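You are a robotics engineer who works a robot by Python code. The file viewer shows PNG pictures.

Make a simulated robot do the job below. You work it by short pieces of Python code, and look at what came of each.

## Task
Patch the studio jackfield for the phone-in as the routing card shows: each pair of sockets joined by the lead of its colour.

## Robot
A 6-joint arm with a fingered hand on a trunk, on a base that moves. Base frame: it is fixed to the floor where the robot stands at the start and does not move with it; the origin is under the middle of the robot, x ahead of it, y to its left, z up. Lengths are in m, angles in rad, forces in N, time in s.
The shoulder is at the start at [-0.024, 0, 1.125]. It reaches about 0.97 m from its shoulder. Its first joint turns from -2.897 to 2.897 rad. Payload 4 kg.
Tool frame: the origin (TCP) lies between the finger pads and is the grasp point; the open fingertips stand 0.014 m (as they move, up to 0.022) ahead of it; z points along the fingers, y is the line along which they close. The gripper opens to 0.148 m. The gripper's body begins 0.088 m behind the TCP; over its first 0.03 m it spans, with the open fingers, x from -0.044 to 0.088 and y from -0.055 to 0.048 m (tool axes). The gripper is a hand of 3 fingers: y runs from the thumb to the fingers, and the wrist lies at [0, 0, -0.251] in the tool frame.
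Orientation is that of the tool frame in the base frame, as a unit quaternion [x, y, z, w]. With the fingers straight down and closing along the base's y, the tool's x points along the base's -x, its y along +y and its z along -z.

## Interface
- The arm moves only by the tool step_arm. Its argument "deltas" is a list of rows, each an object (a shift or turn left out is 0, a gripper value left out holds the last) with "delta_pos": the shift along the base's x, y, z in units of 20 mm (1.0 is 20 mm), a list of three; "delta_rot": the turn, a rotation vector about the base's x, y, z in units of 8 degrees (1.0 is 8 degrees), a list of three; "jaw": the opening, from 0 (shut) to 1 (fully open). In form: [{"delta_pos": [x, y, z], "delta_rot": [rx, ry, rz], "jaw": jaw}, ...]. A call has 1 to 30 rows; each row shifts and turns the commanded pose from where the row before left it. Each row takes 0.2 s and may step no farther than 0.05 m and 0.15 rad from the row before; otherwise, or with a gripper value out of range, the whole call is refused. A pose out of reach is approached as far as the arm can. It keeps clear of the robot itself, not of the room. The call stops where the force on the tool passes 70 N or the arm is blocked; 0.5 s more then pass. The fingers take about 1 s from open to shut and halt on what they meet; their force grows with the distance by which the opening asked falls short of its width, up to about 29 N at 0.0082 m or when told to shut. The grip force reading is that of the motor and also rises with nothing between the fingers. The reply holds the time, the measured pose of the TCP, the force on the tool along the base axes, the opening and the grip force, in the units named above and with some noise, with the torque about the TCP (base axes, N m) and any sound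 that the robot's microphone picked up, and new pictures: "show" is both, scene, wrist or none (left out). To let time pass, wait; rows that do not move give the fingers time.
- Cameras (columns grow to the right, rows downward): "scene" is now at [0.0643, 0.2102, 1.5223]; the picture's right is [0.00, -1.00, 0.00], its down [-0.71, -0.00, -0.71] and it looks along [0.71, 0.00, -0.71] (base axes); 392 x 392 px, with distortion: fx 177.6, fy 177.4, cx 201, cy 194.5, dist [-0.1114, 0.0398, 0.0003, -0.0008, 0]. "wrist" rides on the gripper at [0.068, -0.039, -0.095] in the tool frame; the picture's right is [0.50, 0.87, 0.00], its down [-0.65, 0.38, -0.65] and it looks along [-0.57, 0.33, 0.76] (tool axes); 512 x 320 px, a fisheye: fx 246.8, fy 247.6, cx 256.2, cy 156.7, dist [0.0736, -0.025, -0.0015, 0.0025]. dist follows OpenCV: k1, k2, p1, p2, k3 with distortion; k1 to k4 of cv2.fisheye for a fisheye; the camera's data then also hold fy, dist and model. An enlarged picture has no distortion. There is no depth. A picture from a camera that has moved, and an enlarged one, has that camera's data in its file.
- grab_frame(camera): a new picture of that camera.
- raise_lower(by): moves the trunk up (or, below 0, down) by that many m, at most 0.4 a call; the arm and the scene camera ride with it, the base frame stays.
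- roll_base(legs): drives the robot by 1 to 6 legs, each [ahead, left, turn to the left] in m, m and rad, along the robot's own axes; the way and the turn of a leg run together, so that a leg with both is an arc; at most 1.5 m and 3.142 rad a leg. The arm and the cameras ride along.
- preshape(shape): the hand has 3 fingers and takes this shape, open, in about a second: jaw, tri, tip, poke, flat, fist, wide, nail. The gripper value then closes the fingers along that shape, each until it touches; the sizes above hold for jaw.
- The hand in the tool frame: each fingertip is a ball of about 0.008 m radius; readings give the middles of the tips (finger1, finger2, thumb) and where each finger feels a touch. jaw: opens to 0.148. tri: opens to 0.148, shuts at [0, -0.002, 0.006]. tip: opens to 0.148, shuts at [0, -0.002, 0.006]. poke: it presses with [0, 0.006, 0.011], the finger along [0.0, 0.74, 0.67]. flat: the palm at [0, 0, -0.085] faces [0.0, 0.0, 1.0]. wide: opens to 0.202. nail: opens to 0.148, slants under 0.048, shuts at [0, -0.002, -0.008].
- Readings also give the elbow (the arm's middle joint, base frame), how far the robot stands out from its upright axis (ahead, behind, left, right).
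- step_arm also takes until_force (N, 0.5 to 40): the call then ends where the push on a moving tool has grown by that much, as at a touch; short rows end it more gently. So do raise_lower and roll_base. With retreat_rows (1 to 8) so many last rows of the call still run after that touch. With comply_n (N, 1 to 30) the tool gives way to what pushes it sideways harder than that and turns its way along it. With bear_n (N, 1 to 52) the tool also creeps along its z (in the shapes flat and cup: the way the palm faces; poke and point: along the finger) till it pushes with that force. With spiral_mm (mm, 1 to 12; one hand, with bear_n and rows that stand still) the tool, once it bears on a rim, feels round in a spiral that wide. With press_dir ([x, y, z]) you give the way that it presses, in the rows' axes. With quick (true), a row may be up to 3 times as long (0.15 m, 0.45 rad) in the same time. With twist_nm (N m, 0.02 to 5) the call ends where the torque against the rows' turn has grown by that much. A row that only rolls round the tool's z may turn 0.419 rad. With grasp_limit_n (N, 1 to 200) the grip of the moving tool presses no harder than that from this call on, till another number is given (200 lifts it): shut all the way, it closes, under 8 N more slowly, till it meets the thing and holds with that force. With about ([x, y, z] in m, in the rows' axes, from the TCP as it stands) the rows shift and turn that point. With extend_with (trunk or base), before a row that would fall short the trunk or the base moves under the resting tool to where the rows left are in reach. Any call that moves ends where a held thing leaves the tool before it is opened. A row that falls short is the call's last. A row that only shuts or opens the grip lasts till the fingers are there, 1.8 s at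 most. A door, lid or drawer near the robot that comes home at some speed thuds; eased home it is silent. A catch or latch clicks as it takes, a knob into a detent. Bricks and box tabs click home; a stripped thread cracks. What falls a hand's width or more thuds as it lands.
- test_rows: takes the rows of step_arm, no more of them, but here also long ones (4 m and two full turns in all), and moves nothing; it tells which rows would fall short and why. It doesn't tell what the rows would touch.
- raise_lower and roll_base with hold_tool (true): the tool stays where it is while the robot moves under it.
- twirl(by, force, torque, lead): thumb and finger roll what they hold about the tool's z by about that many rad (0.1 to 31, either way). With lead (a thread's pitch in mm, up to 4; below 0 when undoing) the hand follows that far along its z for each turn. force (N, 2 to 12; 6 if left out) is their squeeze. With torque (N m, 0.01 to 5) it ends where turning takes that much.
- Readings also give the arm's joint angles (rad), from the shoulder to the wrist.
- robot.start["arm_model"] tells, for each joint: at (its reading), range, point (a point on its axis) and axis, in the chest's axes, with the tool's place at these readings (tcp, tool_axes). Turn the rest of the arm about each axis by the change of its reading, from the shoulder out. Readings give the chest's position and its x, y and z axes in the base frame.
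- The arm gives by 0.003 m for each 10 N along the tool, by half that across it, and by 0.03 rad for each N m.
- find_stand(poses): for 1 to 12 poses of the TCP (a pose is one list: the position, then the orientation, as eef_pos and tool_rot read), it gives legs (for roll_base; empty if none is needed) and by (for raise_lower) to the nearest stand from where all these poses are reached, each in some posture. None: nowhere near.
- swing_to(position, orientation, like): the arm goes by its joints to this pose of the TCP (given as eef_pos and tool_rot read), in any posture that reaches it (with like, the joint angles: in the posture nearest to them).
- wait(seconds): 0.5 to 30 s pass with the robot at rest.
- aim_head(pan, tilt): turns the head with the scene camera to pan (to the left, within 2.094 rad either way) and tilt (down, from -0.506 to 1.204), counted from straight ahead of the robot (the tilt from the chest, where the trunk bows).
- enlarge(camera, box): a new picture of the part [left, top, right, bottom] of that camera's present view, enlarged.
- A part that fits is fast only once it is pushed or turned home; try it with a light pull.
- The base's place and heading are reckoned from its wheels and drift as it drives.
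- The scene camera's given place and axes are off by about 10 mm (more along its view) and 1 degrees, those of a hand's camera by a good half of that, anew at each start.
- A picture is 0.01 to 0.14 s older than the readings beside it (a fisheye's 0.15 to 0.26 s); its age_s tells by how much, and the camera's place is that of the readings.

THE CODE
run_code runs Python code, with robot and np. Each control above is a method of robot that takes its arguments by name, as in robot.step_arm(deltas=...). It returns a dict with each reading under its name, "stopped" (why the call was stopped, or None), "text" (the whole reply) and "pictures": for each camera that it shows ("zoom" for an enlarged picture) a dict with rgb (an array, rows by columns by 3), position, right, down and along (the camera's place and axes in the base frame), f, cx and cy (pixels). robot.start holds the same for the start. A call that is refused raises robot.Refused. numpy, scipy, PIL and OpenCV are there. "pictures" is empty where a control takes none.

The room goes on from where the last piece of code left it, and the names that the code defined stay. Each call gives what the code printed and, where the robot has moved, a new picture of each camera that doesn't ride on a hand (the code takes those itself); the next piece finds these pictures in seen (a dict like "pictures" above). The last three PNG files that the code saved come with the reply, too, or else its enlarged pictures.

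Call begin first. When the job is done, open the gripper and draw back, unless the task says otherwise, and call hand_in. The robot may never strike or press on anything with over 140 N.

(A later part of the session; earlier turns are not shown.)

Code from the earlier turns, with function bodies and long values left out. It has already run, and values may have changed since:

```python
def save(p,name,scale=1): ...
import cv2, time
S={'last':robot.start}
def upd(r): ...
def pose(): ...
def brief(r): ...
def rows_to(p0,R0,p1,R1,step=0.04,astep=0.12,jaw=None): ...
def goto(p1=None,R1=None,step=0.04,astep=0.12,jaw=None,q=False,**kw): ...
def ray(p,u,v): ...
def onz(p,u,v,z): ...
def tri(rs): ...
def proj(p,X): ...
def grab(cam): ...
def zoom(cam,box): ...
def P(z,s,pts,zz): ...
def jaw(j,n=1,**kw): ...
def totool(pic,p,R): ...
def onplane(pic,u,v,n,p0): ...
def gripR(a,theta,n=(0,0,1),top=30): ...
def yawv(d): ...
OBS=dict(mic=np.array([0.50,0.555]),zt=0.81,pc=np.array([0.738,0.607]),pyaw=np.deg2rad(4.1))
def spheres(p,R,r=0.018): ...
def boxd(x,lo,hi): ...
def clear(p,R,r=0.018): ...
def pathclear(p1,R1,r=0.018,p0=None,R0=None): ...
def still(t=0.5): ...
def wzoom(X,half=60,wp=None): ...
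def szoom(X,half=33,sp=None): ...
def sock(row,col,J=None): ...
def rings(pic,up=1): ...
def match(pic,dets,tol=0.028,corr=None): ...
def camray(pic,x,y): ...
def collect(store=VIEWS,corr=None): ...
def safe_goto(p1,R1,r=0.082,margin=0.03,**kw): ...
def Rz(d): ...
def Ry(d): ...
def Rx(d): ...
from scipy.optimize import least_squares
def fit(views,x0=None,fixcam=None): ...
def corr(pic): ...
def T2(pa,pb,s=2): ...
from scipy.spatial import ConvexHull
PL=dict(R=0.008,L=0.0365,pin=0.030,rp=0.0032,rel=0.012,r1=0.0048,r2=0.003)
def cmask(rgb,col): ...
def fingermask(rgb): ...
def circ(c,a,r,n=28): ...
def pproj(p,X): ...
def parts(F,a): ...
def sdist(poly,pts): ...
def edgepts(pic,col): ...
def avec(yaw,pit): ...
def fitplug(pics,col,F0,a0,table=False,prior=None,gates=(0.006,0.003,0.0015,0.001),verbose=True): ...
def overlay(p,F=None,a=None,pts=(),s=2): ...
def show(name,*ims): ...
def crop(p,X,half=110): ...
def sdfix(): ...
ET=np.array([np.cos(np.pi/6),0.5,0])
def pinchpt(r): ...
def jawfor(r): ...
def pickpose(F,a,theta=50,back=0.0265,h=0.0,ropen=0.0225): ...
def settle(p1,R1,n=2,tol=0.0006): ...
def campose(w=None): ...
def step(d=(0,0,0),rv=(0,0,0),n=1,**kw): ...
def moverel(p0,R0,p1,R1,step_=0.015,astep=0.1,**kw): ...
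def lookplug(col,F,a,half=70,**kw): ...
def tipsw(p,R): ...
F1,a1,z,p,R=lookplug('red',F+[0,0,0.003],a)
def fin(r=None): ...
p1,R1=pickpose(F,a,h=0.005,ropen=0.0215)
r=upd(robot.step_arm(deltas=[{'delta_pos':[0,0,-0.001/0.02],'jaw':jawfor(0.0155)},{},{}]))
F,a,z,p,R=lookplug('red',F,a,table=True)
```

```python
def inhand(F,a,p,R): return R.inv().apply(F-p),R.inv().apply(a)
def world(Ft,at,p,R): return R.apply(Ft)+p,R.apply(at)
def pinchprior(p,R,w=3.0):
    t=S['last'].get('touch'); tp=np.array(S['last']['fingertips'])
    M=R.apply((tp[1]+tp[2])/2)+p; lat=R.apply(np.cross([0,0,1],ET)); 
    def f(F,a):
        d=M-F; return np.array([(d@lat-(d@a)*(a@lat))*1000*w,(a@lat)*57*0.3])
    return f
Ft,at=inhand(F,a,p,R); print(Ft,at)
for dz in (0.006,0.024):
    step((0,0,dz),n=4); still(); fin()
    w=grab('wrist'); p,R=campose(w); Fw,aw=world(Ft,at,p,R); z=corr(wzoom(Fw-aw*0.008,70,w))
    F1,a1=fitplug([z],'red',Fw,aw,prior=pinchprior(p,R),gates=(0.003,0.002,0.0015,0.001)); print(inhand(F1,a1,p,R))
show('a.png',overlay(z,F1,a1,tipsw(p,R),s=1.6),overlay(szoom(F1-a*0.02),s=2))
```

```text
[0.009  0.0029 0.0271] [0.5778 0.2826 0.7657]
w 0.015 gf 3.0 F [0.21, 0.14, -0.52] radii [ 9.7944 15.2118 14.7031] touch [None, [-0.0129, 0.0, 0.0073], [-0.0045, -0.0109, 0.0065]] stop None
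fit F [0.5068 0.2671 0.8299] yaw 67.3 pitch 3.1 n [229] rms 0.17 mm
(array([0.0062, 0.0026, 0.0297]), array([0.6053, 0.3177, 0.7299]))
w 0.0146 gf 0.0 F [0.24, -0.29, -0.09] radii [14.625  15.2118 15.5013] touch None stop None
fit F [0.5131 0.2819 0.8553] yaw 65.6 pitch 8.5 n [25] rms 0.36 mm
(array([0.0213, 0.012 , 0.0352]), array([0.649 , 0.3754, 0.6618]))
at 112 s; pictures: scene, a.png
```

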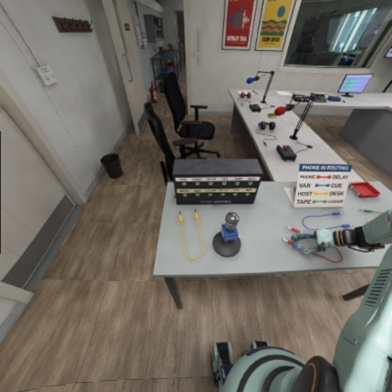

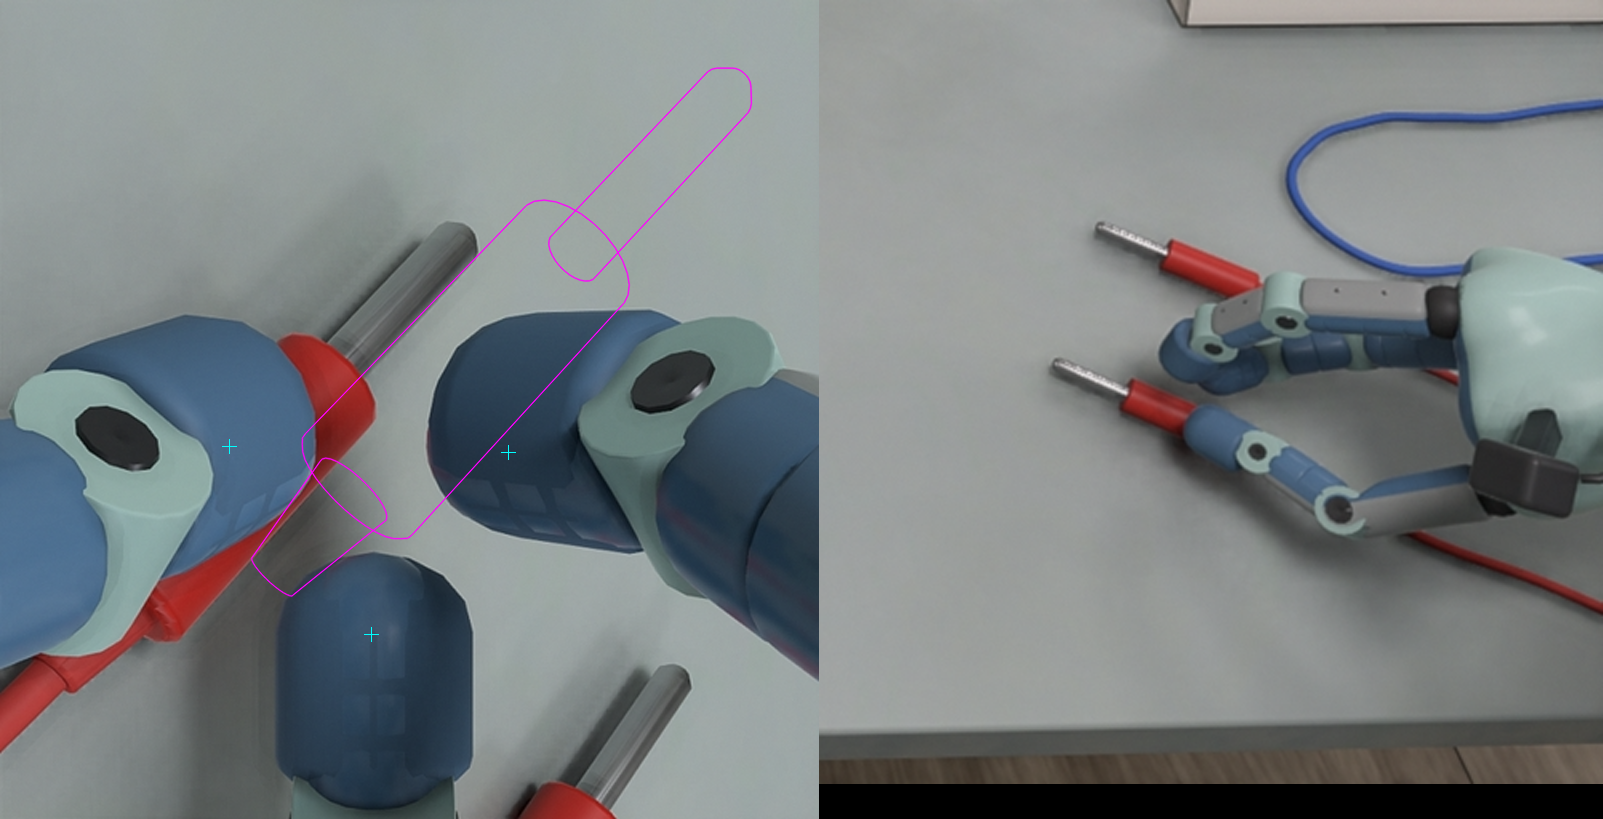

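```python
def approach(col,F,a,theta=55,back=0.0255,ropen=0.0215):
    for h in (0.02,0.012):
        F,a,z,p,R=lookplug(col,F,a,table=True)
        p1,R1=pickpose(F,a,theta,back,h=h,ropen=ropen); print('move',(p1-p)*1000,np.rad2deg((R1*R.inv()).as_rotvec()).round(1)); moverel(p,R,p1,R1)
    F,a,z,p,R=lookplug(col,F,a,table=True)
    p1,R1=pickpose(F,a,theta,back,h=0.006,ropen=ropen); print('move',(p1-p)*1000); moverel(p,R,p1,R1)
    r=step((0,0,-0.009),n=9,until_force=3); fin()
    return F,a
def close(limit=12,dz1=0.0018,dz2=0.0012):
    r=upd(robot.step_arm(deltas=[{'delta_pos':[0,0,-dz1/0.02],'jaw':jawfor(0.0175)},{},{}],grasp_limit_n=limit)); fin()
    r=upd(robot.step_arm(deltas=[{'delta_pos':[0,0,-dz2/0.02],'jaw':0.0},{},{}],grasp_limit_n=limit)); fin()
    still(); fin()
jaw(jawfor(0.0215),2)
F,a=approach('red',F,a)
close()
F,a,z,p,R=lookplug('red',F,a,table=True); fin(); print(tipsw(p,R))
show('a.png',overlay(z,F,a,tipsw(p,R),s=1.6),overlay(szoom(F-a*0.02),s=2))
```

```text
fit F [0.5083 0.2653 0.8268] yaw 62.7 pitch 0.0 n [292] rms 0.15 mm
move [ 0.7216 -0.2656  0.4265] [ 4.4 -2.6 -3. ]
fit F [0.5098 0.2644 0.8268] yaw 62.8 pitch 0.0 n [269] rms 0.22 mm
move [ 0.2234  0.1832 -8.7621] [-0.1  0.4  0. ]
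fit F [0.5086 0.2636 0.8268] yaw 62.5 pitch -0.0 n [347] rms 0.15 mm
move [-1.142  -1.794  -5.5121]
w 0.0266 gf 0.1 F [1.0, -0.2, 2.4] radii [22.2272 21.5745 20.2002] touch [None, None, [-0.0041, -0.022, 0.0157]] stop stopped in row 8: the force on the tool changed by as much as was asked; the commanded pose now lies on the row's line, as far along as the tool got
w 0.0186 gf 3.1 F [0.06, 0.13, 0.05] radii [ 9.1022 13.5602 15.5003] touch [None, [-0.0111, 0.0024, 0.0048], [-0.004, -0.0106, 0.0057]] stop None
w 0.0171 gf 8.8 F [-0.33, 0.07, 2.56] radii [ 5.557  13.1187 14.2172] touch [[0.002, 0.0009, 0.0095], [-0.0105, 0.0024, 0.0049], [-0.0025, -0.0098, 0.0049]] stop None
w 0.0171 gf 12.3 F [-0.12, 0.12, 2.76] radii [ 5.016  13.1187 14.3014] touch [[0.0018, -0.0007, 0.0093], [-0.009, 0.0031, 0.0051], [-0.0026, -0.0096, 0.0055]] stop None
fit F [0.5076 0.265  0.8268] yaw 62.4 pitch 0.0 n [204] rms 0.23 mm
w 0.0168 gf 11.3 F [0.03, 0.47, 3.21] radii [ 4.653  12.4844 14.3014] touch [[0.0011, 0.0006, 0.0075], [-0.0083, 0.0027, 0.0058], [-0.0031, -0.0093, 0.0047]] stop None
[[0.4976 0.2431 0.8402]
 [0.507  0.2354 0.8311]
 [0.4852 0.2461 0.8281]]
at 121 s; pictures: scene, a.png
```

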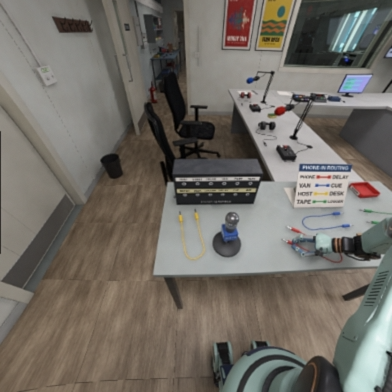

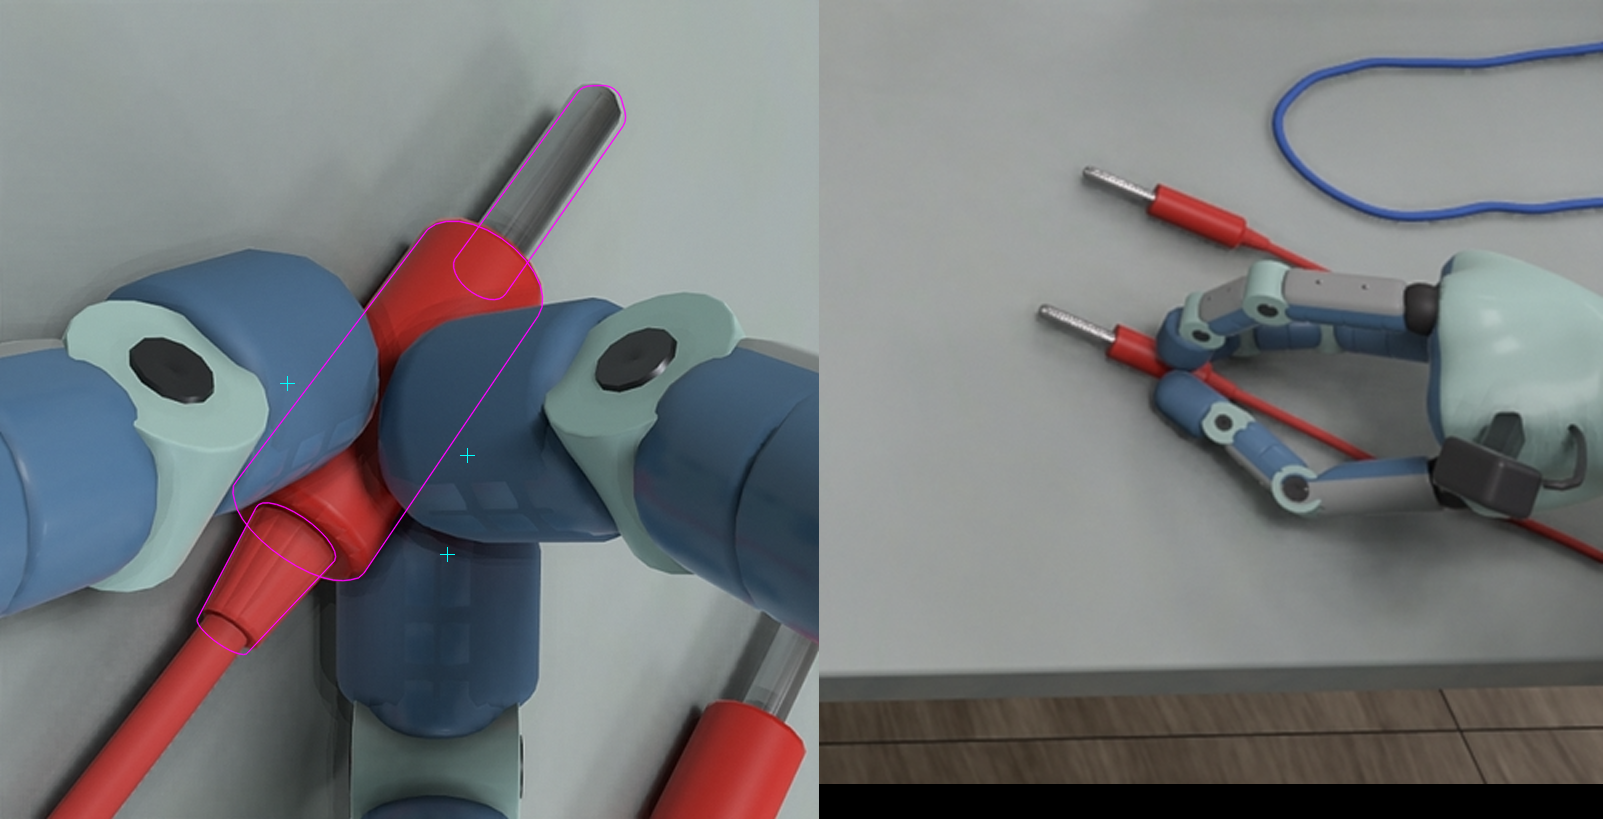

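```python
def lookheld(col,Ft,at,gates=(0.003,0.002,0.0015,0.001),half=70):
    still(); w=grab('wrist'); p,R=campose(w); Fw,aw=world(Ft,at,p,R); z=corr(wzoom(Fw-aw*0.005,half,w))
    pr=pinchprior(p,R)
    def prior(F,a): return np.r_[pr(F,a),(F-Fw)*1000*0.3,(a-aw)*57*0.1]
    F1,a1=fitplug([z],col,Fw,aw,prior=prior,gates=gates); Ft,at=inhand(F1,a1,p,R)
    print('in hand',Ft*1000,at,'theta %.1f'%(90-np.rad2deg(np.arccos(at[2]))))
    return Ft,at,z,p,R
Ft,at=inhand(F,a,p,R); print(Ft,at)
for dz in (0.006,0.008,0.02):
    step((0,0,dz),n=4); Ft,at,z,p,R=lookheld('red',Ft,at); fin()
F1,a1=world(Ft,at,p,R)
show('a.png',overlay(z,F1,a1,tipsw(p,R),s=1.6),overlay(szoom(F1-a*0.02),s=2))
```

```text
[0.0072 0.0026 0.0275] [0.4986 0.2882 0.8175]
fit F [0.5093 0.2663 0.8297] yaw 63.2 pitch 4.1 n [214] rms 0.20 mm
in hand [ 5.3102  2.3295 29.2341] [0.5566 0.3054 0.7726] theta 50.6
w 0.0169 gf 4.8 F [0.02, -0.2, -0.12] radii [ 7.6557 14.9094 15.3003] touch [None, [-0.01, 0.0013, 0.0055], [-0.0044, -0.0096, 0.0063]] stop None
fit F [0.5092 0.2644 0.8369] yaw 62.7 pitch 3.6 n [219] rms 0.21 mm
in hand [ 5.0744  2.5194 29.5631] [0.5457 0.3092 0.7788] theta 51.2
w 0.0169 gf 5.6 F [0.15, -0.13, -0.31] radii [ 7.6557 14.9094 15.3003] touch [None, [-0.0108, 0.0011, 0.0054], [-0.0041, -0.0097, 0.0063]] stop None
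fit F [0.5128 0.2661 0.8582] yaw 62.8 pitch 4.8 n [193] rms 0.25 mm
in hand [ 5.0101  3.2501 30.3072] [0.5602 0.3168 0.7654] theta 49.9
w 0.0155 gf 5.1 F [-0.04, 0.38, -0.5] radii [ 7.6557 15.2594 14.5279] touch [None, [-0.0105, 0.0009, 0.0066], [-0.0037, -0.0107, 0.0059]] stop None
at 126 s; pictures: scene, a.png
```

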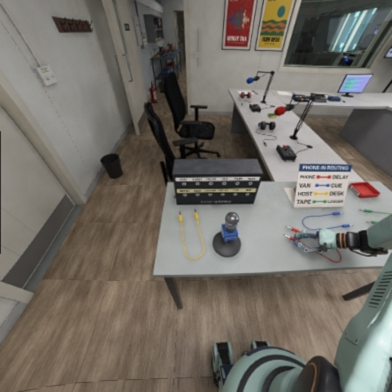

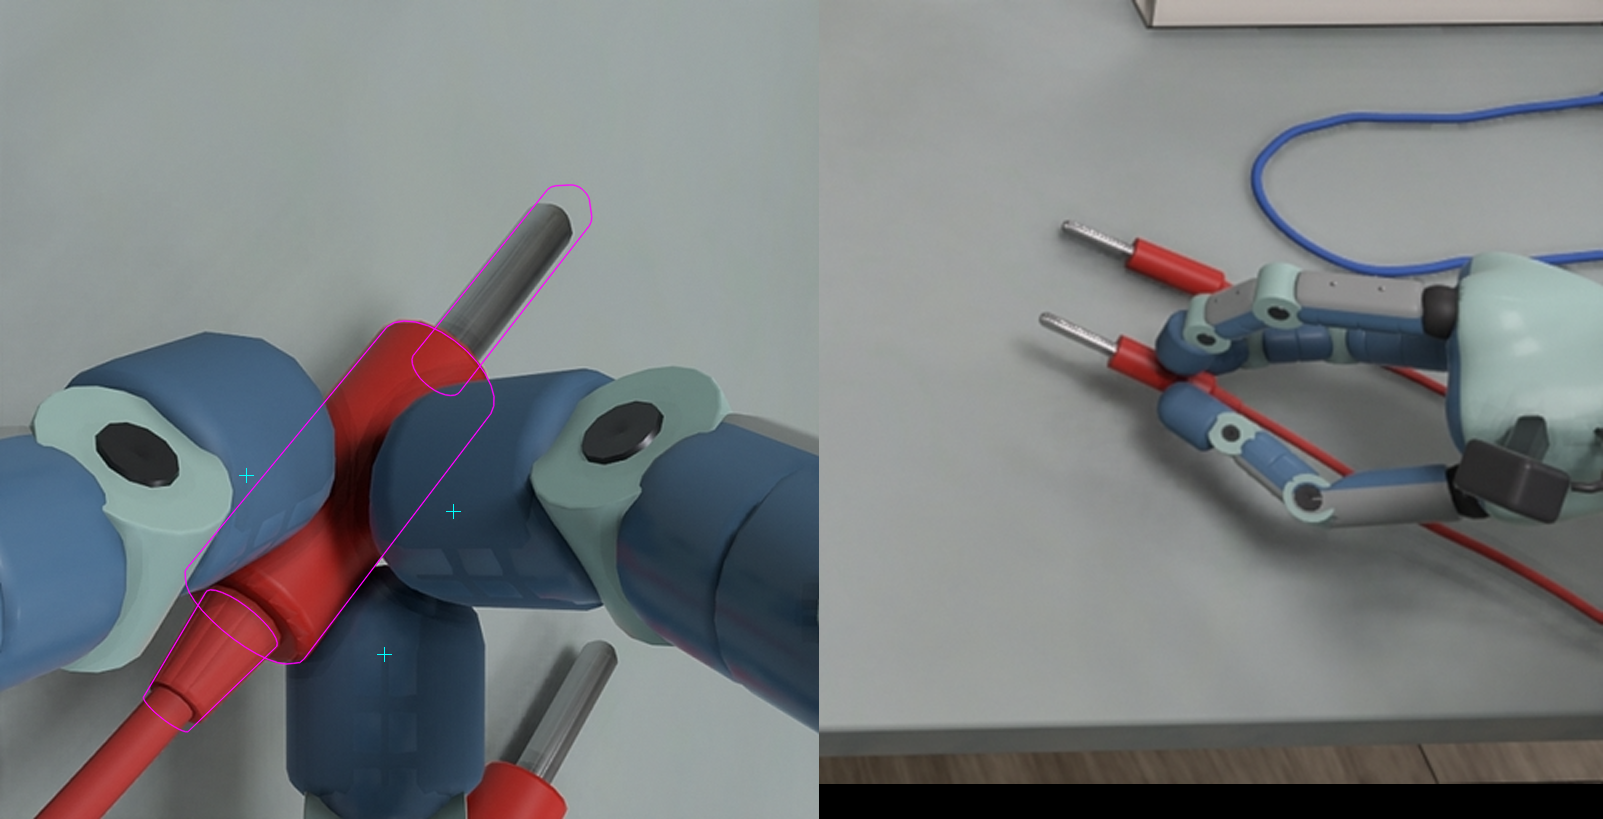

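```python
step((0,0,-0.018),n=3)
for lim in (20,200):
    r=jaw(0.0,3,grasp_limit_n=lim); fin(); still(1.0); fin()
    Ft,at,z,p,R=lookheld('red',Ft,at); fin()
F1,a1=world(Ft,at,p,R)
show('a.png',overlay(z,F1,a1,tipsw(p,R),s=1.6),overlay(szoom(F1-a*0.02),s=2))
```

```text
w 0.0131 gf 13.5 F [0.35, 0.04, -0.28] radii [ 1.8028 12.3847 12.6004] touch [[-0.0015, -0.0009, 0.0068], [-0.0088, 0.0029, 0.0073], [-0.0033, -0.0088, 0.0054]] stop None
w 0.0133 gf 14.0 F [0.03, 0.1, -0.27] radii [ 1.5811 13.5624 12.6004] touch [[-0.0014, -0.0008, 0.0065], [-0.0098, 0.0024, 0.0068], [-0.0033, -0.009, 0.0063]] stop None
fit F [0.5086 0.264  0.8382] yaw 65.4 pitch -1.1 n [208] rms 0.16 mm
in hand [ 4.033   1.2137 31.1807] [0.5101 0.2362 0.8271] theta 55.8
w 0.0128 gf 13.6 F [-0.09, -0.16, 0.2] radii [ 0.9055 13.0085 12.1017] touch [None, [-0.0105, 0.002, 0.0093], [-0.0027, -0.0073, 0.0062]] stop None
w 0.0 gf 18.1 F [-0.12, -0.52, -0.32] radii [7.0491 7.3539 7.6026] touch None stop stopped in row 1: the held thing left the tool; the commanded pose is now the measured one
w 0.0 gf 28.9 F [-0.14, -0.13, 0.16] radii [4.4654 6.8877 5.004 ] touch None stop None
fit F [0.5097 0.2634 0.8386] yaw 63.1 pitch -1.5 n [10] rms 0.54 mm
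in hand [ 3.6301  2.4781 30.9831] [0.4863 0.2676 0.8318] theta 56.3
w 0.0 gf 29.2 F [-0.15, 0.57, -0.05] radii [4.4654 6.8877 5.004 ] touch None stop None
at 132 s; pictures: scene, a.png
```

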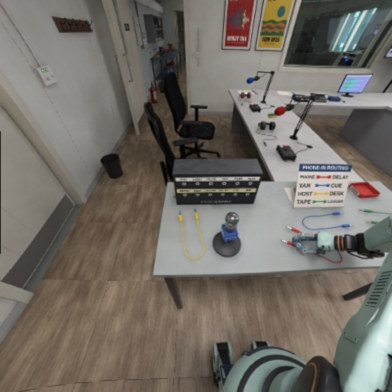

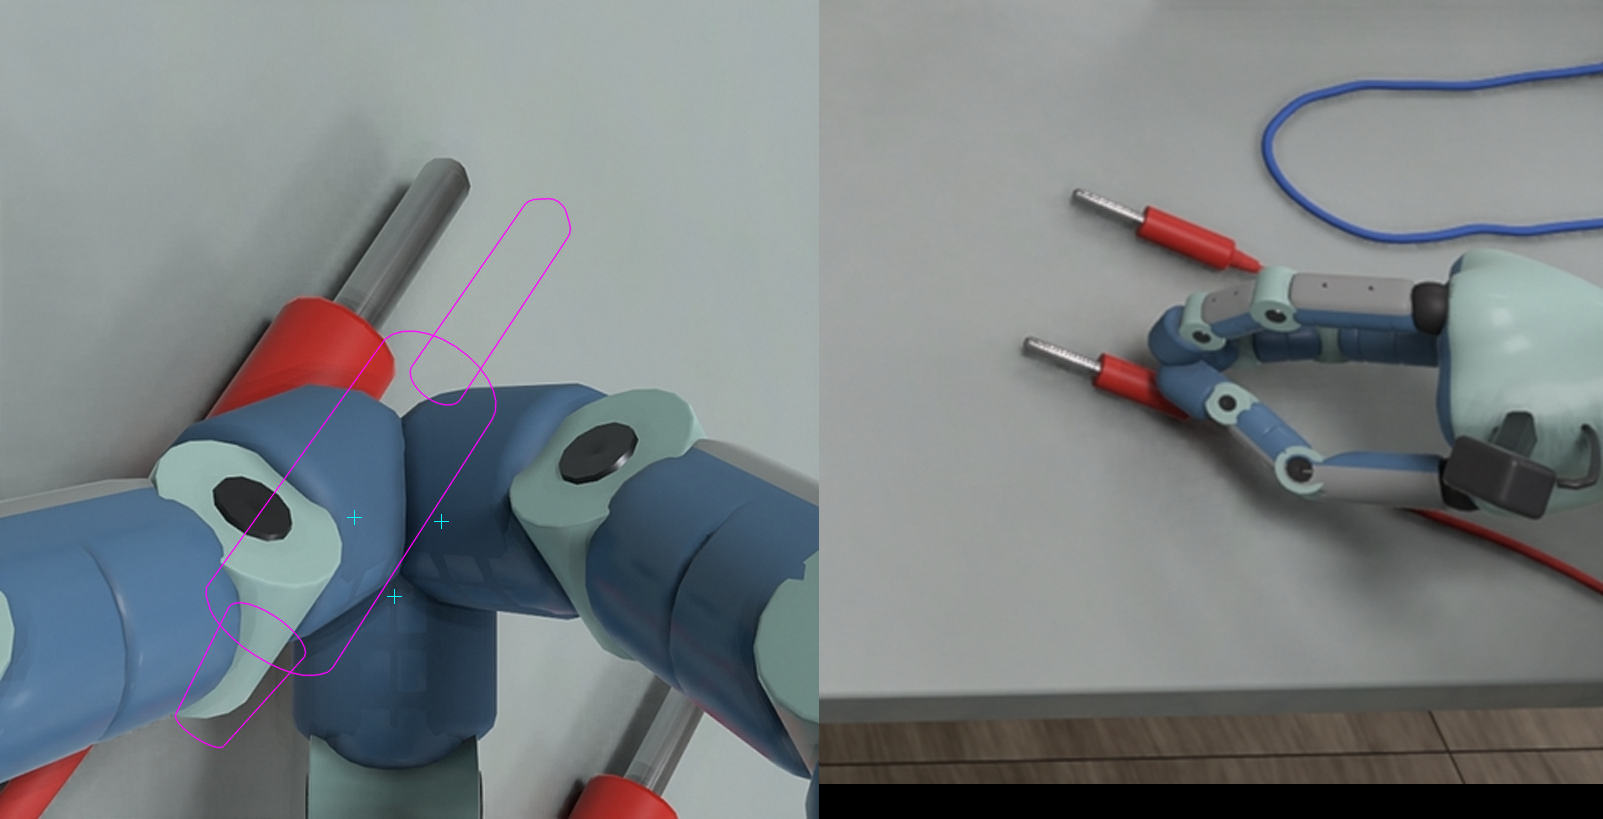

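```python
jaw(jawfor(0.0215),2,grasp_limit_n=12); step((0,0,0.008),n=2)
F,a=approach('red',F,a)
close()
F,a,z,p,R=lookplug('red',F,a,table=True); Ft,at=inhand(F,a,p,R)
def sag(Ft,at):
    tp=np.array(S['last']['fingertips']); M=(tp[1]+tp[2])/2; d=Ft-M; lat=np.cross([0,0,1],ET); n=np.cross(at,lat); n/=np.linalg.norm(n)
    n=n*np.sign(n@ET); print('along %.1f below %.1f lat %.1f'%(d@at*1000,-d@n*1000,d@lat*1000))
step((0,0,0.012),n=6)
for i in range(4):
    Ft,at,z,p,R=lookheld('red',Ft,at); fin(); sag(Ft,at)
    if i==0: step((0,0,0.02),n=2)
    else: still(8)
Ft,at,z,p,R=lookheld('red',Ft,at); fin(); sag(Ft,at)
F1,a1=world(Ft,at,p,R)
show('a.png',overlay(z,F1,a1,tipsw(p,R),s=1.6),overlay(szoom(F1-a*0.02),s=2))
```

```text
fit F [0.5056 0.2675 0.8268] yaw 67.1 pitch 0.0 n [228] rms 0.10 mm
move [-2.2161  4.1273 -1.0905] [ 0.2 -0.1  4.7]
fit F [0.5041 0.2675 0.8268] yaw 67.0 pitch -0.0 n [278] rms 0.15 mm
move [ 0.2292  0.1429 -7.7156] [ 0.2 -0.  -0.2]
fit F [0.5053 0.2668 0.8268] yaw 67.0 pitch -0.0 n [346] rms 0.19 mm
move [-0.1833 -1.0651 -6.8297]
w 0.0263 gf 0.0 F [0.0, 0.0, 1.1] radii [20.9695 21.5335 20.301 ] touch [None, None, [-0.0058, -0.0218, 0.0143]] stop stopped in row 9: the force on the tool changed by as much as was asked; the commanded pose now lies on the row's line, as far along as the tool got
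w 0.0203 gf 3.7 F [0.11, -0.23, -0.07] radii [11.3741 14.895  14.803 ] touch [None, [-0.0117, 0.0023, 0.0051], [-0.004, -0.0094, 0.0061]] stop None
w 0.0164 gf 11.9 F [-0.43, 0.07, 2.89] radii [ 6.0216 11.8068 13.8033] touch [[0.0023, 0.0006, 0.0091], [-0.0082, 0.0029, 0.0052], [-0.0033, -0.009, 0.0049]] stop None
w 0.0163 gf 11.4 F [0.01, 0.18, 2.95] radii [ 6.4031 11.8068 13.8033] touch [[0.0022, 0.0008, 0.0084], [-0.0088, 0.0033, 0.005], [-0.0031, -0.0087, 0.0052]] stop None
fit F [0.5053 0.2679 0.8268] yaw 67.6 pitch 0.0 n [216] rms 0.31 mm
fit F [0.5056 0.2693 0.8349] yaw 67.3 pitch 5.1 n [204] rms 0.23 mm
in hand [ 5.2435  3.4165 30.0118] [0.559  0.3154 0.7668] theta 50.1
w 0.0157 gf 5.6 F [-0.05, -0.19, -0.22] radii [ 9.2087 15.1327 13.8033] touch [None, [-0.0106, 0.002, 0.0058], [-0.0037, -0.0105, 0.0055]] stop None
along 27.9 below 5.5 lat -0.3
fit F [0.5072 0.268  0.8543] yaw 67.3 pitch 4.1 n [196] rms 0.16 mm
in hand [ 5.4989  3.6265 30.1037] [0.5487 0.3072 0.7775] theta 51.0
w 0.0156 gf 4.8 F [0.0, -0.08, 0.0] radii [ 9.2087 15.1327 13.8033] touch [None, [-0.0112, 0.0022, 0.006], [-0.0044, -0.0091, 0.0061]] stop None
along 28.3 below 4.9 lat -0.2
fit F [0.5062 0.2681 0.8548] yaw 69.1 pitch 4.3 n [205] rms 0.15 mm
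in hand [ 6.2302  2.957  29.5649] [0.5662 0.2827 0.7742] theta 50.7
w 0.0172 gf 5.1 F [-0.29, -0.14, -0.65] radii [ 9.2087 14.3126 13.8033] touch [None, [-0.0107, 0.0023, 0.0058], [-0.0041, -0.01, 0.0056]] stop None
along 28.2 below 5.5 lat -1.1
fit F [0.5065 0.2677 0.8546] yaw 67.2 pitch 3.7 n [204] rms 0.18 mm
in hand [ 5.724   3.1592 29.5303] [0.5431 0.3069 0.7816] theta 51.4
w 0.0172 gf 5.9 F [0.22, -0.15, -0.14] radii [ 9.2087 15.6186 15.708 ] touch [None, [-0.011, 0.0022, 0.0048], [-0.0035, -0.0107, 0.0057]] stop None
along 28.7 below 4.0 lat -0.1
fit F [0.5065 0.2677 0.8547] yaw 67.2 pitch 3.8 n [204] rms 0.17 mm
in hand [ 5.8111  3.1963 29.4548] [0.5439 0.3072 0.7809] theta 51.3
w 0.0172 gf 5.2 F [-0.4, 0.0, -0.04] radii [ 9.2087 15.6186 15.708 ] touch [None, [-0.0115, 0.0014, 0.0053], [-0.0029, -0.0097, 0.0064]] stop None
along 28.7 below 3.9 lat -0.1
at 172 s; pictures: scene, a.png
```

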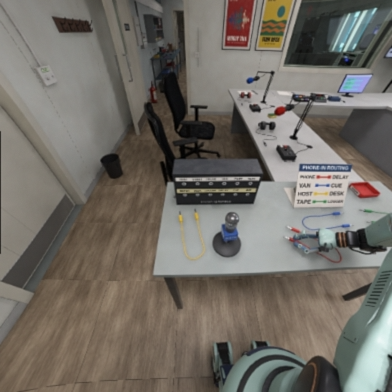

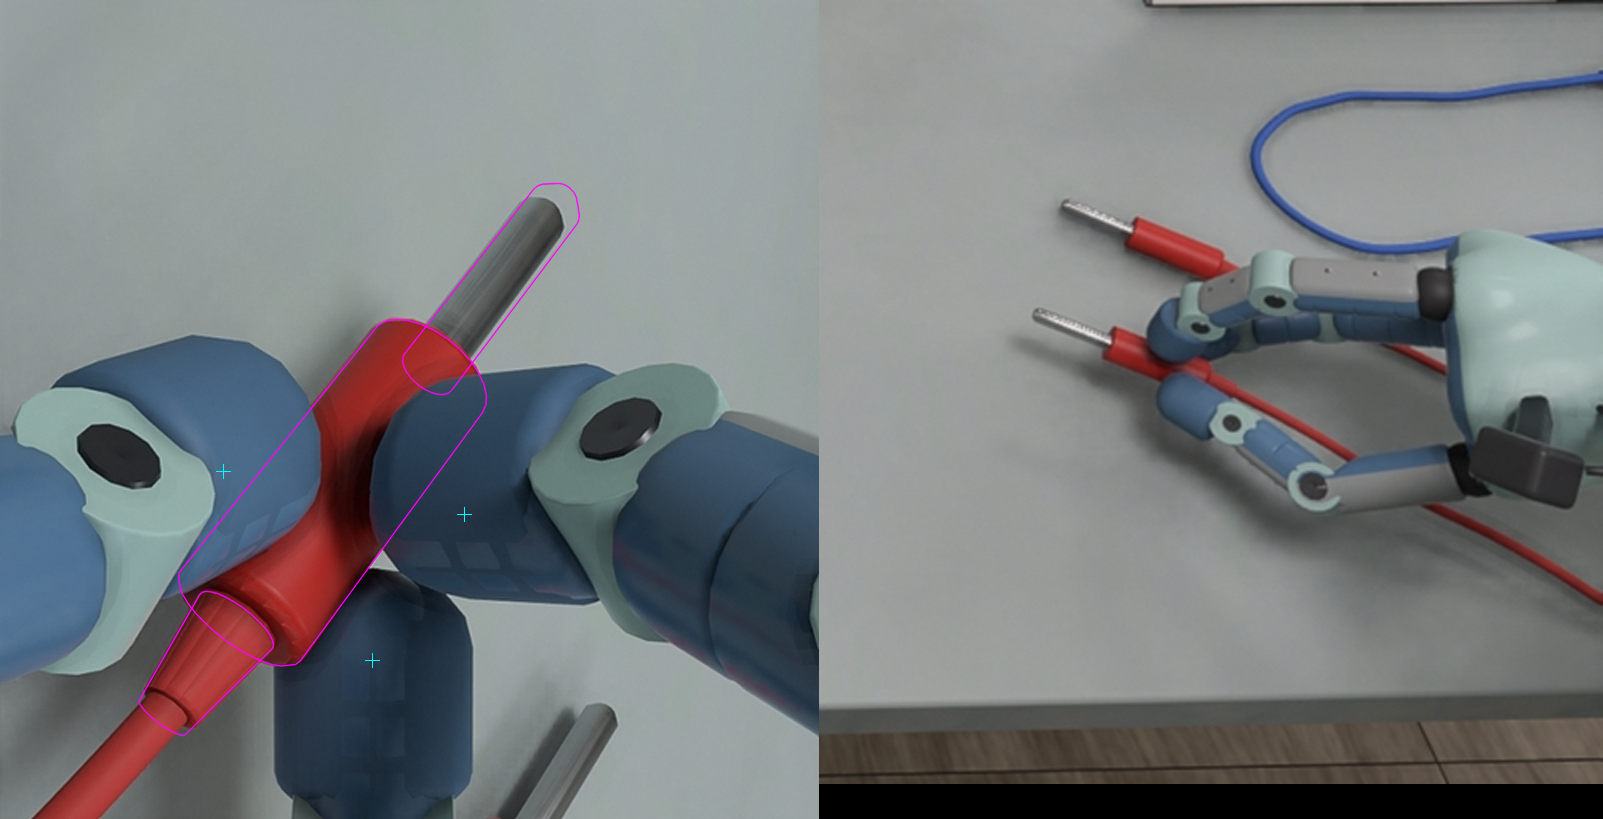

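```python
from scipy.ndimage import map_coordinates
def pinedges(p,F,a,reach=0.0028):
    g=cv2.GaussianBlur(p['rgb'].astype(np.float32).mean(2),(0,0),1.0)
    q=pproj(p,parts(F,a)[2]); q=q[ConvexHull(q).vertices]; sc=((F-p['position'])@p['along'])/p['f']
    body=pproj(p,parts(F,a)[0]); fm=cv2.dilate(cv2.morphologyEx(fingermask(p['rgb']),cv2.MORPH_OPEN,np.ones((7,7),np.uint8)),np.ones((9,9),np.uint8))
    cen=q.mean(0); out=[]
    for i in range(len(q)):
        A_,B_=q[i],q[(i+1)%len(q)]; L=np.linalg.norm(B_-A_)
        if L<1e-6: continue
        t=(B_-A_)/L; n=np.array([t[1],-t[0]]); n*=np.sign(n@(A_-cen))
        for s in np.arange(0.5,L,2.5) if L>1 else [L/2]:
            c=A_+t*s
            if sdist(body,c[None])[0]*sc<0.002: continue
            d=np.arange(reach/sc,-reach/sc,-0.5); pts=c+np.outer(d,n)
            if pts.min()<1 or pts[:,0].max()>g.shape[1]-2 or pts[:,1].max()>g.shape[0]-2: continue
            if fm[pts[:,1].astype(int),pts[:,0].astype(int)].any(): continue
            v=map_coordinates(g,[pts[:,1],pts[:,0]],order=1); gr=np.abs(np.gradient(v))*2
            th=max(2.5,0.3*gr.max()); k=[j for j in range(1,len(gr)-1) if gr[j]>=gr[j-1] and gr[j]>=gr[j+1] and gr[j]>th]
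            if k: out.append(pts[k[0]])
    return np.array(out).reshape(-1,2)
def refine(pics,col,F0,a0,prior=None,its=(0.0032,0.0018,0.0012),verbose=True):
    x=np.r_[F0,np.arctan2(a0[1],a0[0]),np.arcsin(a0[2])]; E=[edgepts(p,col) for p in pics]
    def sd(x,p,e,pin=False):
        F,a=x[:3],avec(x[3],x[4]); pa=parts(F,a); sc=((F-p['position'])@p['along'])/p['f']
        if pin: return sdist(pproj(p,pa[2]),e)*sc*1000
        return (np.minimum(sdist(pproj(p,pa[0]),e),sdist(pproj(p,pa[1]),e))+0.5)*sc*1000
    for reach in its:
        F,a=x[:3],avec(x[3],x[4]); D=[]
        for p,e in zip(pics,E):
            sc=((F-p['position'])@p['along'])/p['f']
            if len(e):
                cab=pproj(p,np.vstack([circ(F-a*(PL['L']+PL['rel']-0.002),a,0.006),circ(F-a*0.075,a,0.012)]))
                e=e[(np.abs(sd(x,p,e))<1.2)&(sdist(cab,e)>0)&(sdist(pproj(p,parts(F,a)[2]),e)*sc>0.0006)]; e=e[::max(1,len(e)//120)]
                if len(e): D.append((p,e,False))
            pe=pinedges(p,F,a,reach)
            if len(pe): D.append((p,pe,True))
        nE=sum(len(d[1]) for d in D)
        def res(x):
            o=[sd(x,*d) for d in D]
            if prior: o.append(prior(x[:3],avec(x[3],x[4])))
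            return np.concatenate(o)
        def loss(zz):
            rho=np.empty((3,len(zz))); s=reach*1000/4; u=zz/s**2
            rho[0]=s**2*np.log1p(u); rho[1]=1/(1+u); rho[2]=0
            rho[0,nE:]=zz[nE:]; rho[1,nE:]=1
            return rho
        x=least_squares(res,x,loss=loss,x_scale=[.001,.001,.001,.03,.03]).x
    if verbose: print('refined F',x[:3],'yaw %.1f pitch %.1f'%tuple(np.rad2deg(x[3:])),[(len(d[1]),round(float(np.median(np.abs(sd(x,*d)))),2)) for d in D])
    return x[:3].copy(),avec(x[3],x[4])
LAT=np.cross([0,0,1],ET)
def lookheld(col,Ft,at,half=70,wait=True):
    if wait: still()
    w=grab('wrist'); p,R=campose(w); Fw,aw=world(Ft,at,p,R); z=wzoom(Fw+aw*0.0,half,w); p,R=campose(z); z=corr(z); Fw,aw=world(Ft,at,p,R)
    pr=pinchprior(p,R,1.0)
    def prior(F,a): return np.r_[pr(F,a),(F-Fw)*1000*0.2,(a-aw)*57*0.05]
    F1,a1=fitplug([z],col,Fw,aw,prior=prior,gates=(0.003,0.002,0.001),verbose=False)
    F1,a1=refine([z],col,F1,a1,prior=prior); Ft,at=inhand(F1,a1,p,R)
    print('in hand F',(Ft*1000).round(1),'tip',((Ft+at*0.03)*1000).round(1),'theta %.1f yawdev %.1f'%(np.rad2deg(np.arctan2(at[2],at@ET)),np.rad2deg(np.arcsin(at@LAT))),end=' '); sag(Ft,at)
    return Ft,at,z,p,R
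for i in range(2): Ft,at,z,p,R=lookheld('red',Ft,at)
F1,a1=world(Ft,at,p,R); im=overlay(z,F1,a1,s=2)
for e in pinedges(z,F1,a1,0.0015): cv2.circle(im,tuple(np.round((e+0.5)*2-0.5).astype(int).tolist()),1,(0,255,0),-1)
show('a.png',im)
step((0,0,-(F1[2]-0.8275)+0.002),n=4); step((0,0,-0.005),n=5,until_force=1.5); fin()
jaw(jawfor(0.023),2); step((0,0,0.06),n=3); fin()
```

```text
refined F [0.5071 0.2676 0.8533] yaw 65.5 pitch 0.3 [(199, 0.19), (91, 0.11)]
in hand F [ 4.5  3.2 30.4] tip [19.2 12.5 54.9] theta 54.8 yawdev 1.4 along 29.0 below 3.6 lat 0.5
refined F [0.5071 0.2676 0.8532] yaw 65.6 pitch 0.4 [(190, 0.19), (91, 0.11)]
in hand F [ 4.5  3.2 30.4] tip [19.1 12.4 54.9] theta 54.8 yawdev 1.3 along 29.0 below 3.7 lat 0.5
w 0.0171 gf 5.2 F [0.4, -0.4, 1.2] radii [ 9.2087 14.1834 15.708 ] touch [None, [-0.0107, 0.0023, 0.0048], [-0.0043, -0.0099, 0.0057]] stop None
w 0.0301 gf 0.0 F [0.7, -0.7, -0.2] radii [22.2643 24.0504 23.2002] touch None stop None
at 178 s; pictures: scene, a.png
```

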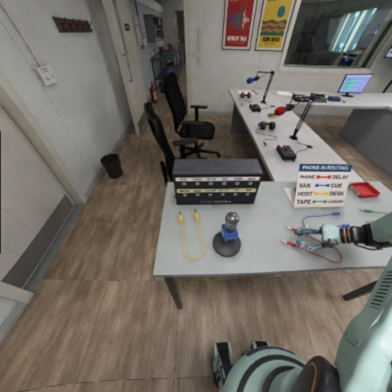

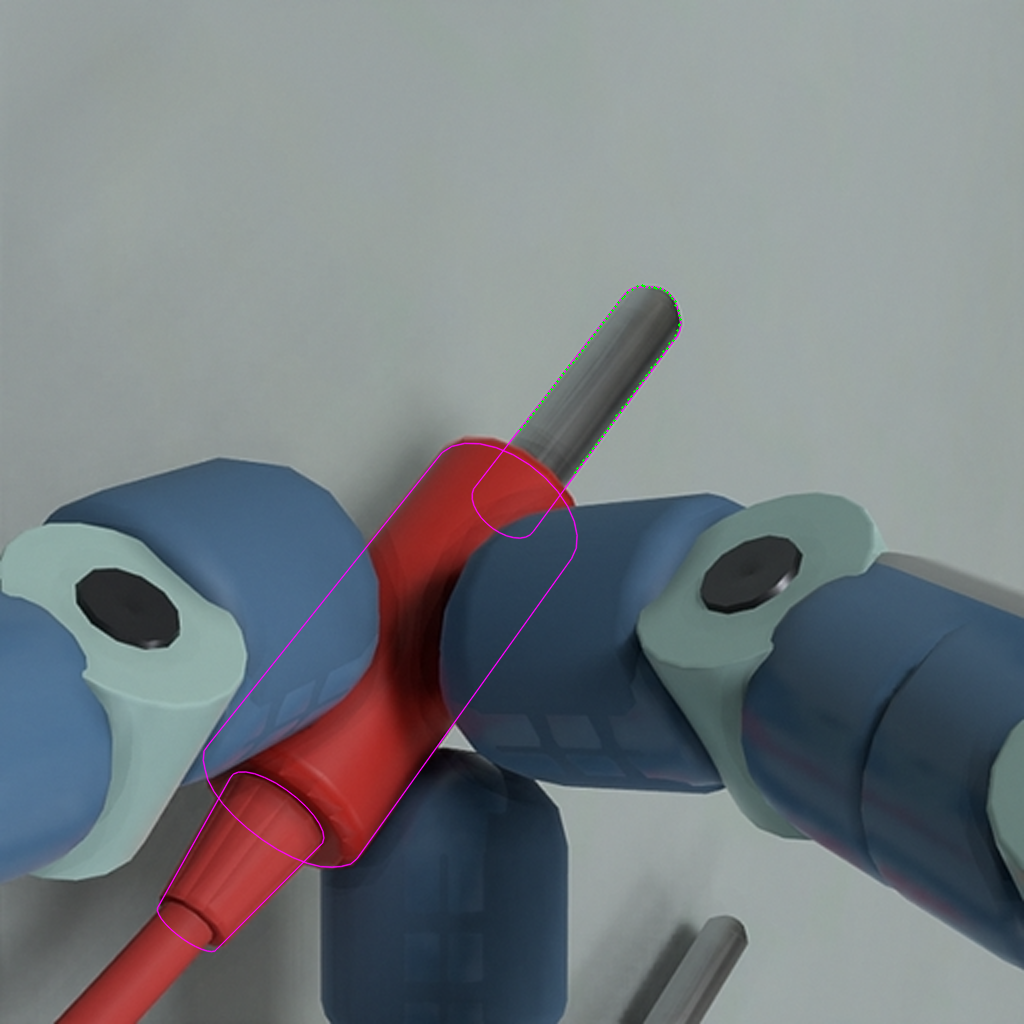

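```python
PL.update(L=0.0361,pin=0.0295)
goto([0.50,0.26,1.12],gripR(yawv(50),30),jaw=1.0)
safe_goto([0.50,0.52,1.15],gripR(yawv(60),15)); still()
wa=grab('wrist'); za=corr(wzoom([0.5,0.555,0.93],110,wa)); save(za,'a.png',1.6)
safe_goto([0.52,0.70,1.12],gripR(yawv(20),20)); still()
wb=grab('wrist'); zb=corr(wzoom([0.5,0.555,0.93],110,wb)); save(zb,'b.png',1.6); save(wb,'c.png',2)
```

```text
t 179.6 stop None pos [0.5001, 0.2603, 1.1215] rot [0.739, 0.622, 0.255, -0.046] F [1.3, 0.7, 0.0] T [0.02, -0.01, -0.01] w 0.1479 gf 0.0
t 181.5 stop None pos [0.5001, 0.5189, 1.1489] rot [0.701, 0.702, 0.124, -0.033] F [0.5, -0.6, 0.8] T [-0.01, 0.0, 0.0] w 0.1479 gf 0.1
t 183.8 stop None pos [0.5214, 0.6994, 1.1184] rot [0.892, 0.417, 0.175, 0.016] F [0.3, 0.5, -0.1] T [-0.01, -0.02, -0.01] w 0.1479 gf 0.0
at 184 s; pictures: scene, a.png, b.png, c.png
```

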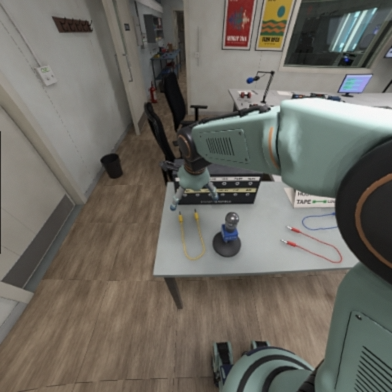

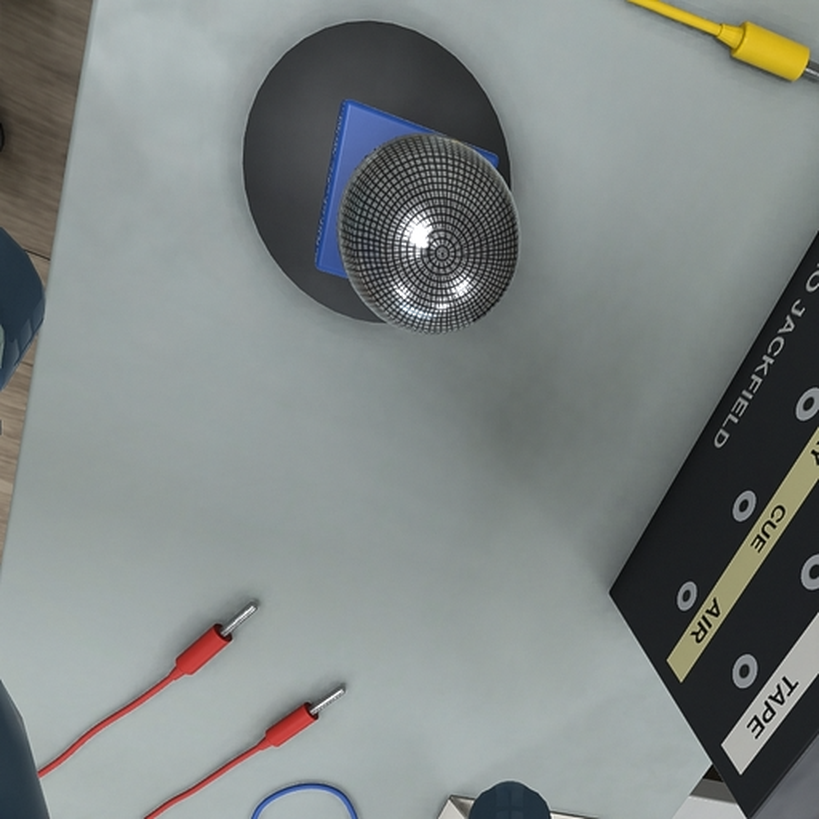

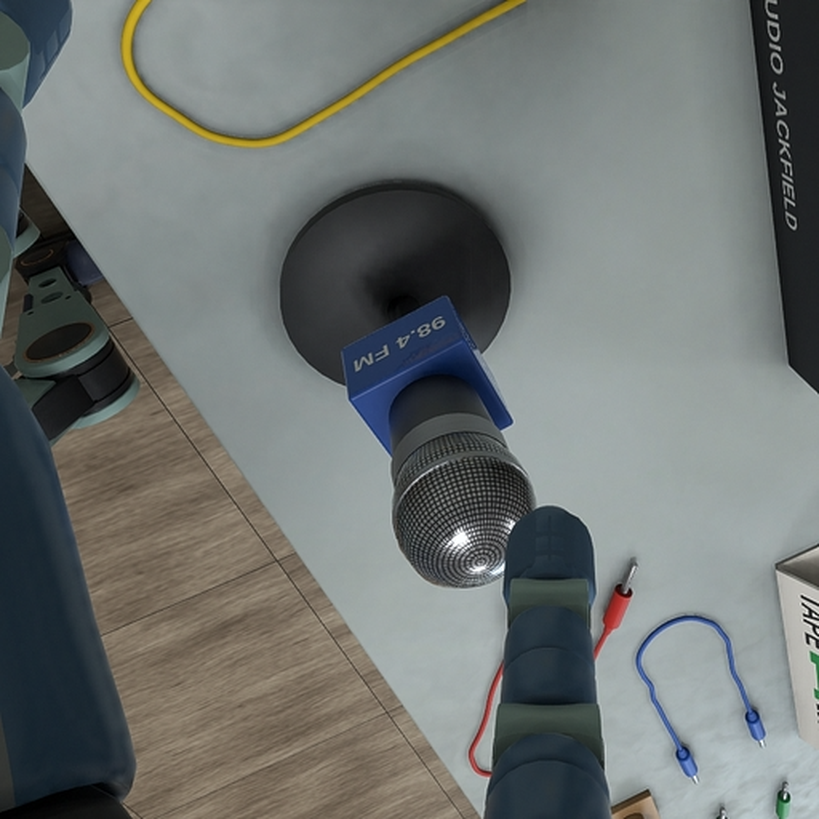

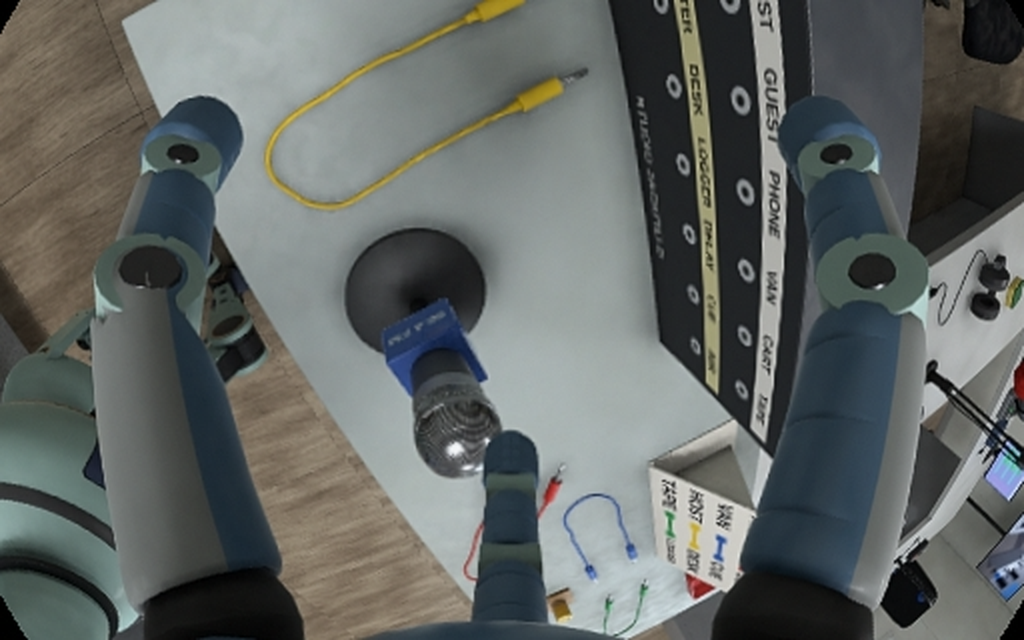

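```python
s=1.6
def rr(z,u,v,s=1.6): return ray(z,(u+.5)/s-.5,(v+.5)/s-.5)
top,e=tri([rr(za,442,253),rr(zb,482,561)]); print('mic top',top,e)
hc,e=tri([rr(za,430,234),rr(zb,466,512)]); print('head centre',hc,e,'r',88/1.6/za['f']*((hc-za['position'])@za['along']))
c1,e=tri([rr(za,345,101),rr(zb,348,398)]); print('flag corner top',c1,e)
c2,e=tri([rr(za,498,156),rr(zb,465,343)]); print('flag corner top',c2,e)
print('third',onz(za,316/1.6,267/1.6,c1[2]))
for u,v in [(244,160),(366,20),(510,160),(375,322)]: print('base',onz(za,u/1.6,v/1.6,0.828))
for u,v in [(281,285),(511,285),(395,179)]: print('baseb',onz(zb,u/1.6,v/1.6,0.824))
MIC0=dict(top=top,za=za,zb=zb)
W=corr(wb)
for k,(u,v) in dict(y2f=(560,85),y2b=(521,102),y1b=(480,13),loop=(268,160),loop2=(330,208)).items(): print(k,onz(W,u/2,v/2,0.827))
for k,(u,v) in dict(corner=(124,20),edge=(220,240),edge2=(400,520)).items(): print(k,onz(W,u/2,v/2,0.8195))
```

```text
mic top [0.4919 0.5481 1.0299] [0.0003051853549834286, 0.00030518535498335323]
head centre [0.4913 0.5495 1.0059] [0.0005375653326368242, 0.0005375653326369105] r 0.026043507124181978
flag corner top [0.4591 0.5697 0.9379] [5.059309689363525e-05, 5.059309689355375e-05]
flag corner top [0.513  0.5804 0.943 ] [0.00047419721087942887, 0.00047419721087916644]
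third [0.4695 0.5161 0.9379]
base [0.4312 0.5283 0.828 ]
base [0.4596 0.6043 0.828 ]
base [0.5428 0.5884 0.828 ]
base [0.514  0.4881 0.828 ]
baseb [0.4342 0.5759 0.824 ]
baseb [0.5551 0.5303 0.824 ]
baseb [0.5098 0.614  0.824 ]
y2f [0.6564 0.6978 0.827 ]
y2b [0.6205 0.6913 0.827 ]
y1b [0.6024 0.7676 0.827 ]
loop [0.4159 0.7058 0.827 ]
loop2 [0.4485 0.6527 0.827 ]
corner [0.3436 0.8494 0.8195]
edge [0.3507 0.6575 0.8195]
edge2 [0.3721 0.2527 0.8195]
at 184 s; pictures: none, as the robot has not moved
```

```python
OBS['mic']=np.array([0.4915,0.549]); MIC0['xy']=OBS['mic'].copy()
Rm=gripR(yawv(4),14,top=150)
safe_goto([0.50,0.62,1.15],gripR(yawv(64),5)); safe_goto([0.55,0.40,1.15],Rm)
safe_goto([0.70,0.285,1.15],Rm); still(); print(S['last']['joint angles'])
wg=grab('wrist'); save(wg,'a.png',2)
p,R=pose()
for tgt in ([0.78,0.285,1.03],[0.78,0.285,0.99],[0.78,0.285,1.10]):
    print(robot.test_rows(deltas=rows_to(p,R,tgt,Rm))['text'])
```

```text
t 186.1 stop None pos [0.4981, 0.6203, 1.1514] rot [0.682, 0.73, 0.042, -0.01] F [-0.2, -0.7, 0.3] T [0.01, 0.02, 0.02] w 0.1479 gf 0.1
t 188.3 stop None pos [0.5488, 0.3997, 1.1482] rot [0.224, 0.967, 0.033, 0.113] F [-0.1, 0.2, 0.3] T [0.03, 0.01, -0.03] w 0.1479 gf 0.0
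t 190.0 stop None pos [0.6982, 0.2852, 1.152] rot [0.224, 0.967, 0.036, 0.117] F [-1.0, 0.7, -1.1] T [0.01, 0.0, -0.01] w 0.1479 gf 0.1
[0.316, 0.641, 0.0, 0.838, 0.124, 1.304, -1.389]
would fall short: row 4 (row 4: the arm is stretched; short by 0.013 m and 0.0 rad; no clear posture reaches the last pose from here; it does with the base 0.1 m ahead and 0.0 to the left; it does with the tool turned by [-0.105, -0.227, -0.035] rad about the base axes; with extend_with the robot looks for a place from which the rows are in reach)
fingertips at the last pose, as now bent (base frame): [[0.74, 0.352, 1.013], [0.864, 0.29, 1.044], [0.75, 0.21, 1.013]]
every row is in reach
fingertips at the last pose, as now bent (base frame): [[0.74, 0.352, 0.973], [0.864, 0.29, 1.004], [0.75, 0.209, 0.973]]
would fall short: row 2, 3 (row 2: the arm is stretched; short by 0.005 m and 0.0 rad; no clear posture reaches the last pose from here; it does with the base 0.1 m ahead and 0.0 to the left; it does with the tool turned by [0.175, -0.489, 0.035] rad about the base axes; with extend_with the robot looks for a place from which the rows are in reach)
fingertips at the last pose, as now bent (base frame): [[0.74, 0.352, 1.083], [0.864, 0.29, 1.113], [0.75, 0.21, 1.083]]
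at 191 s; pictures: scene, a.png
```

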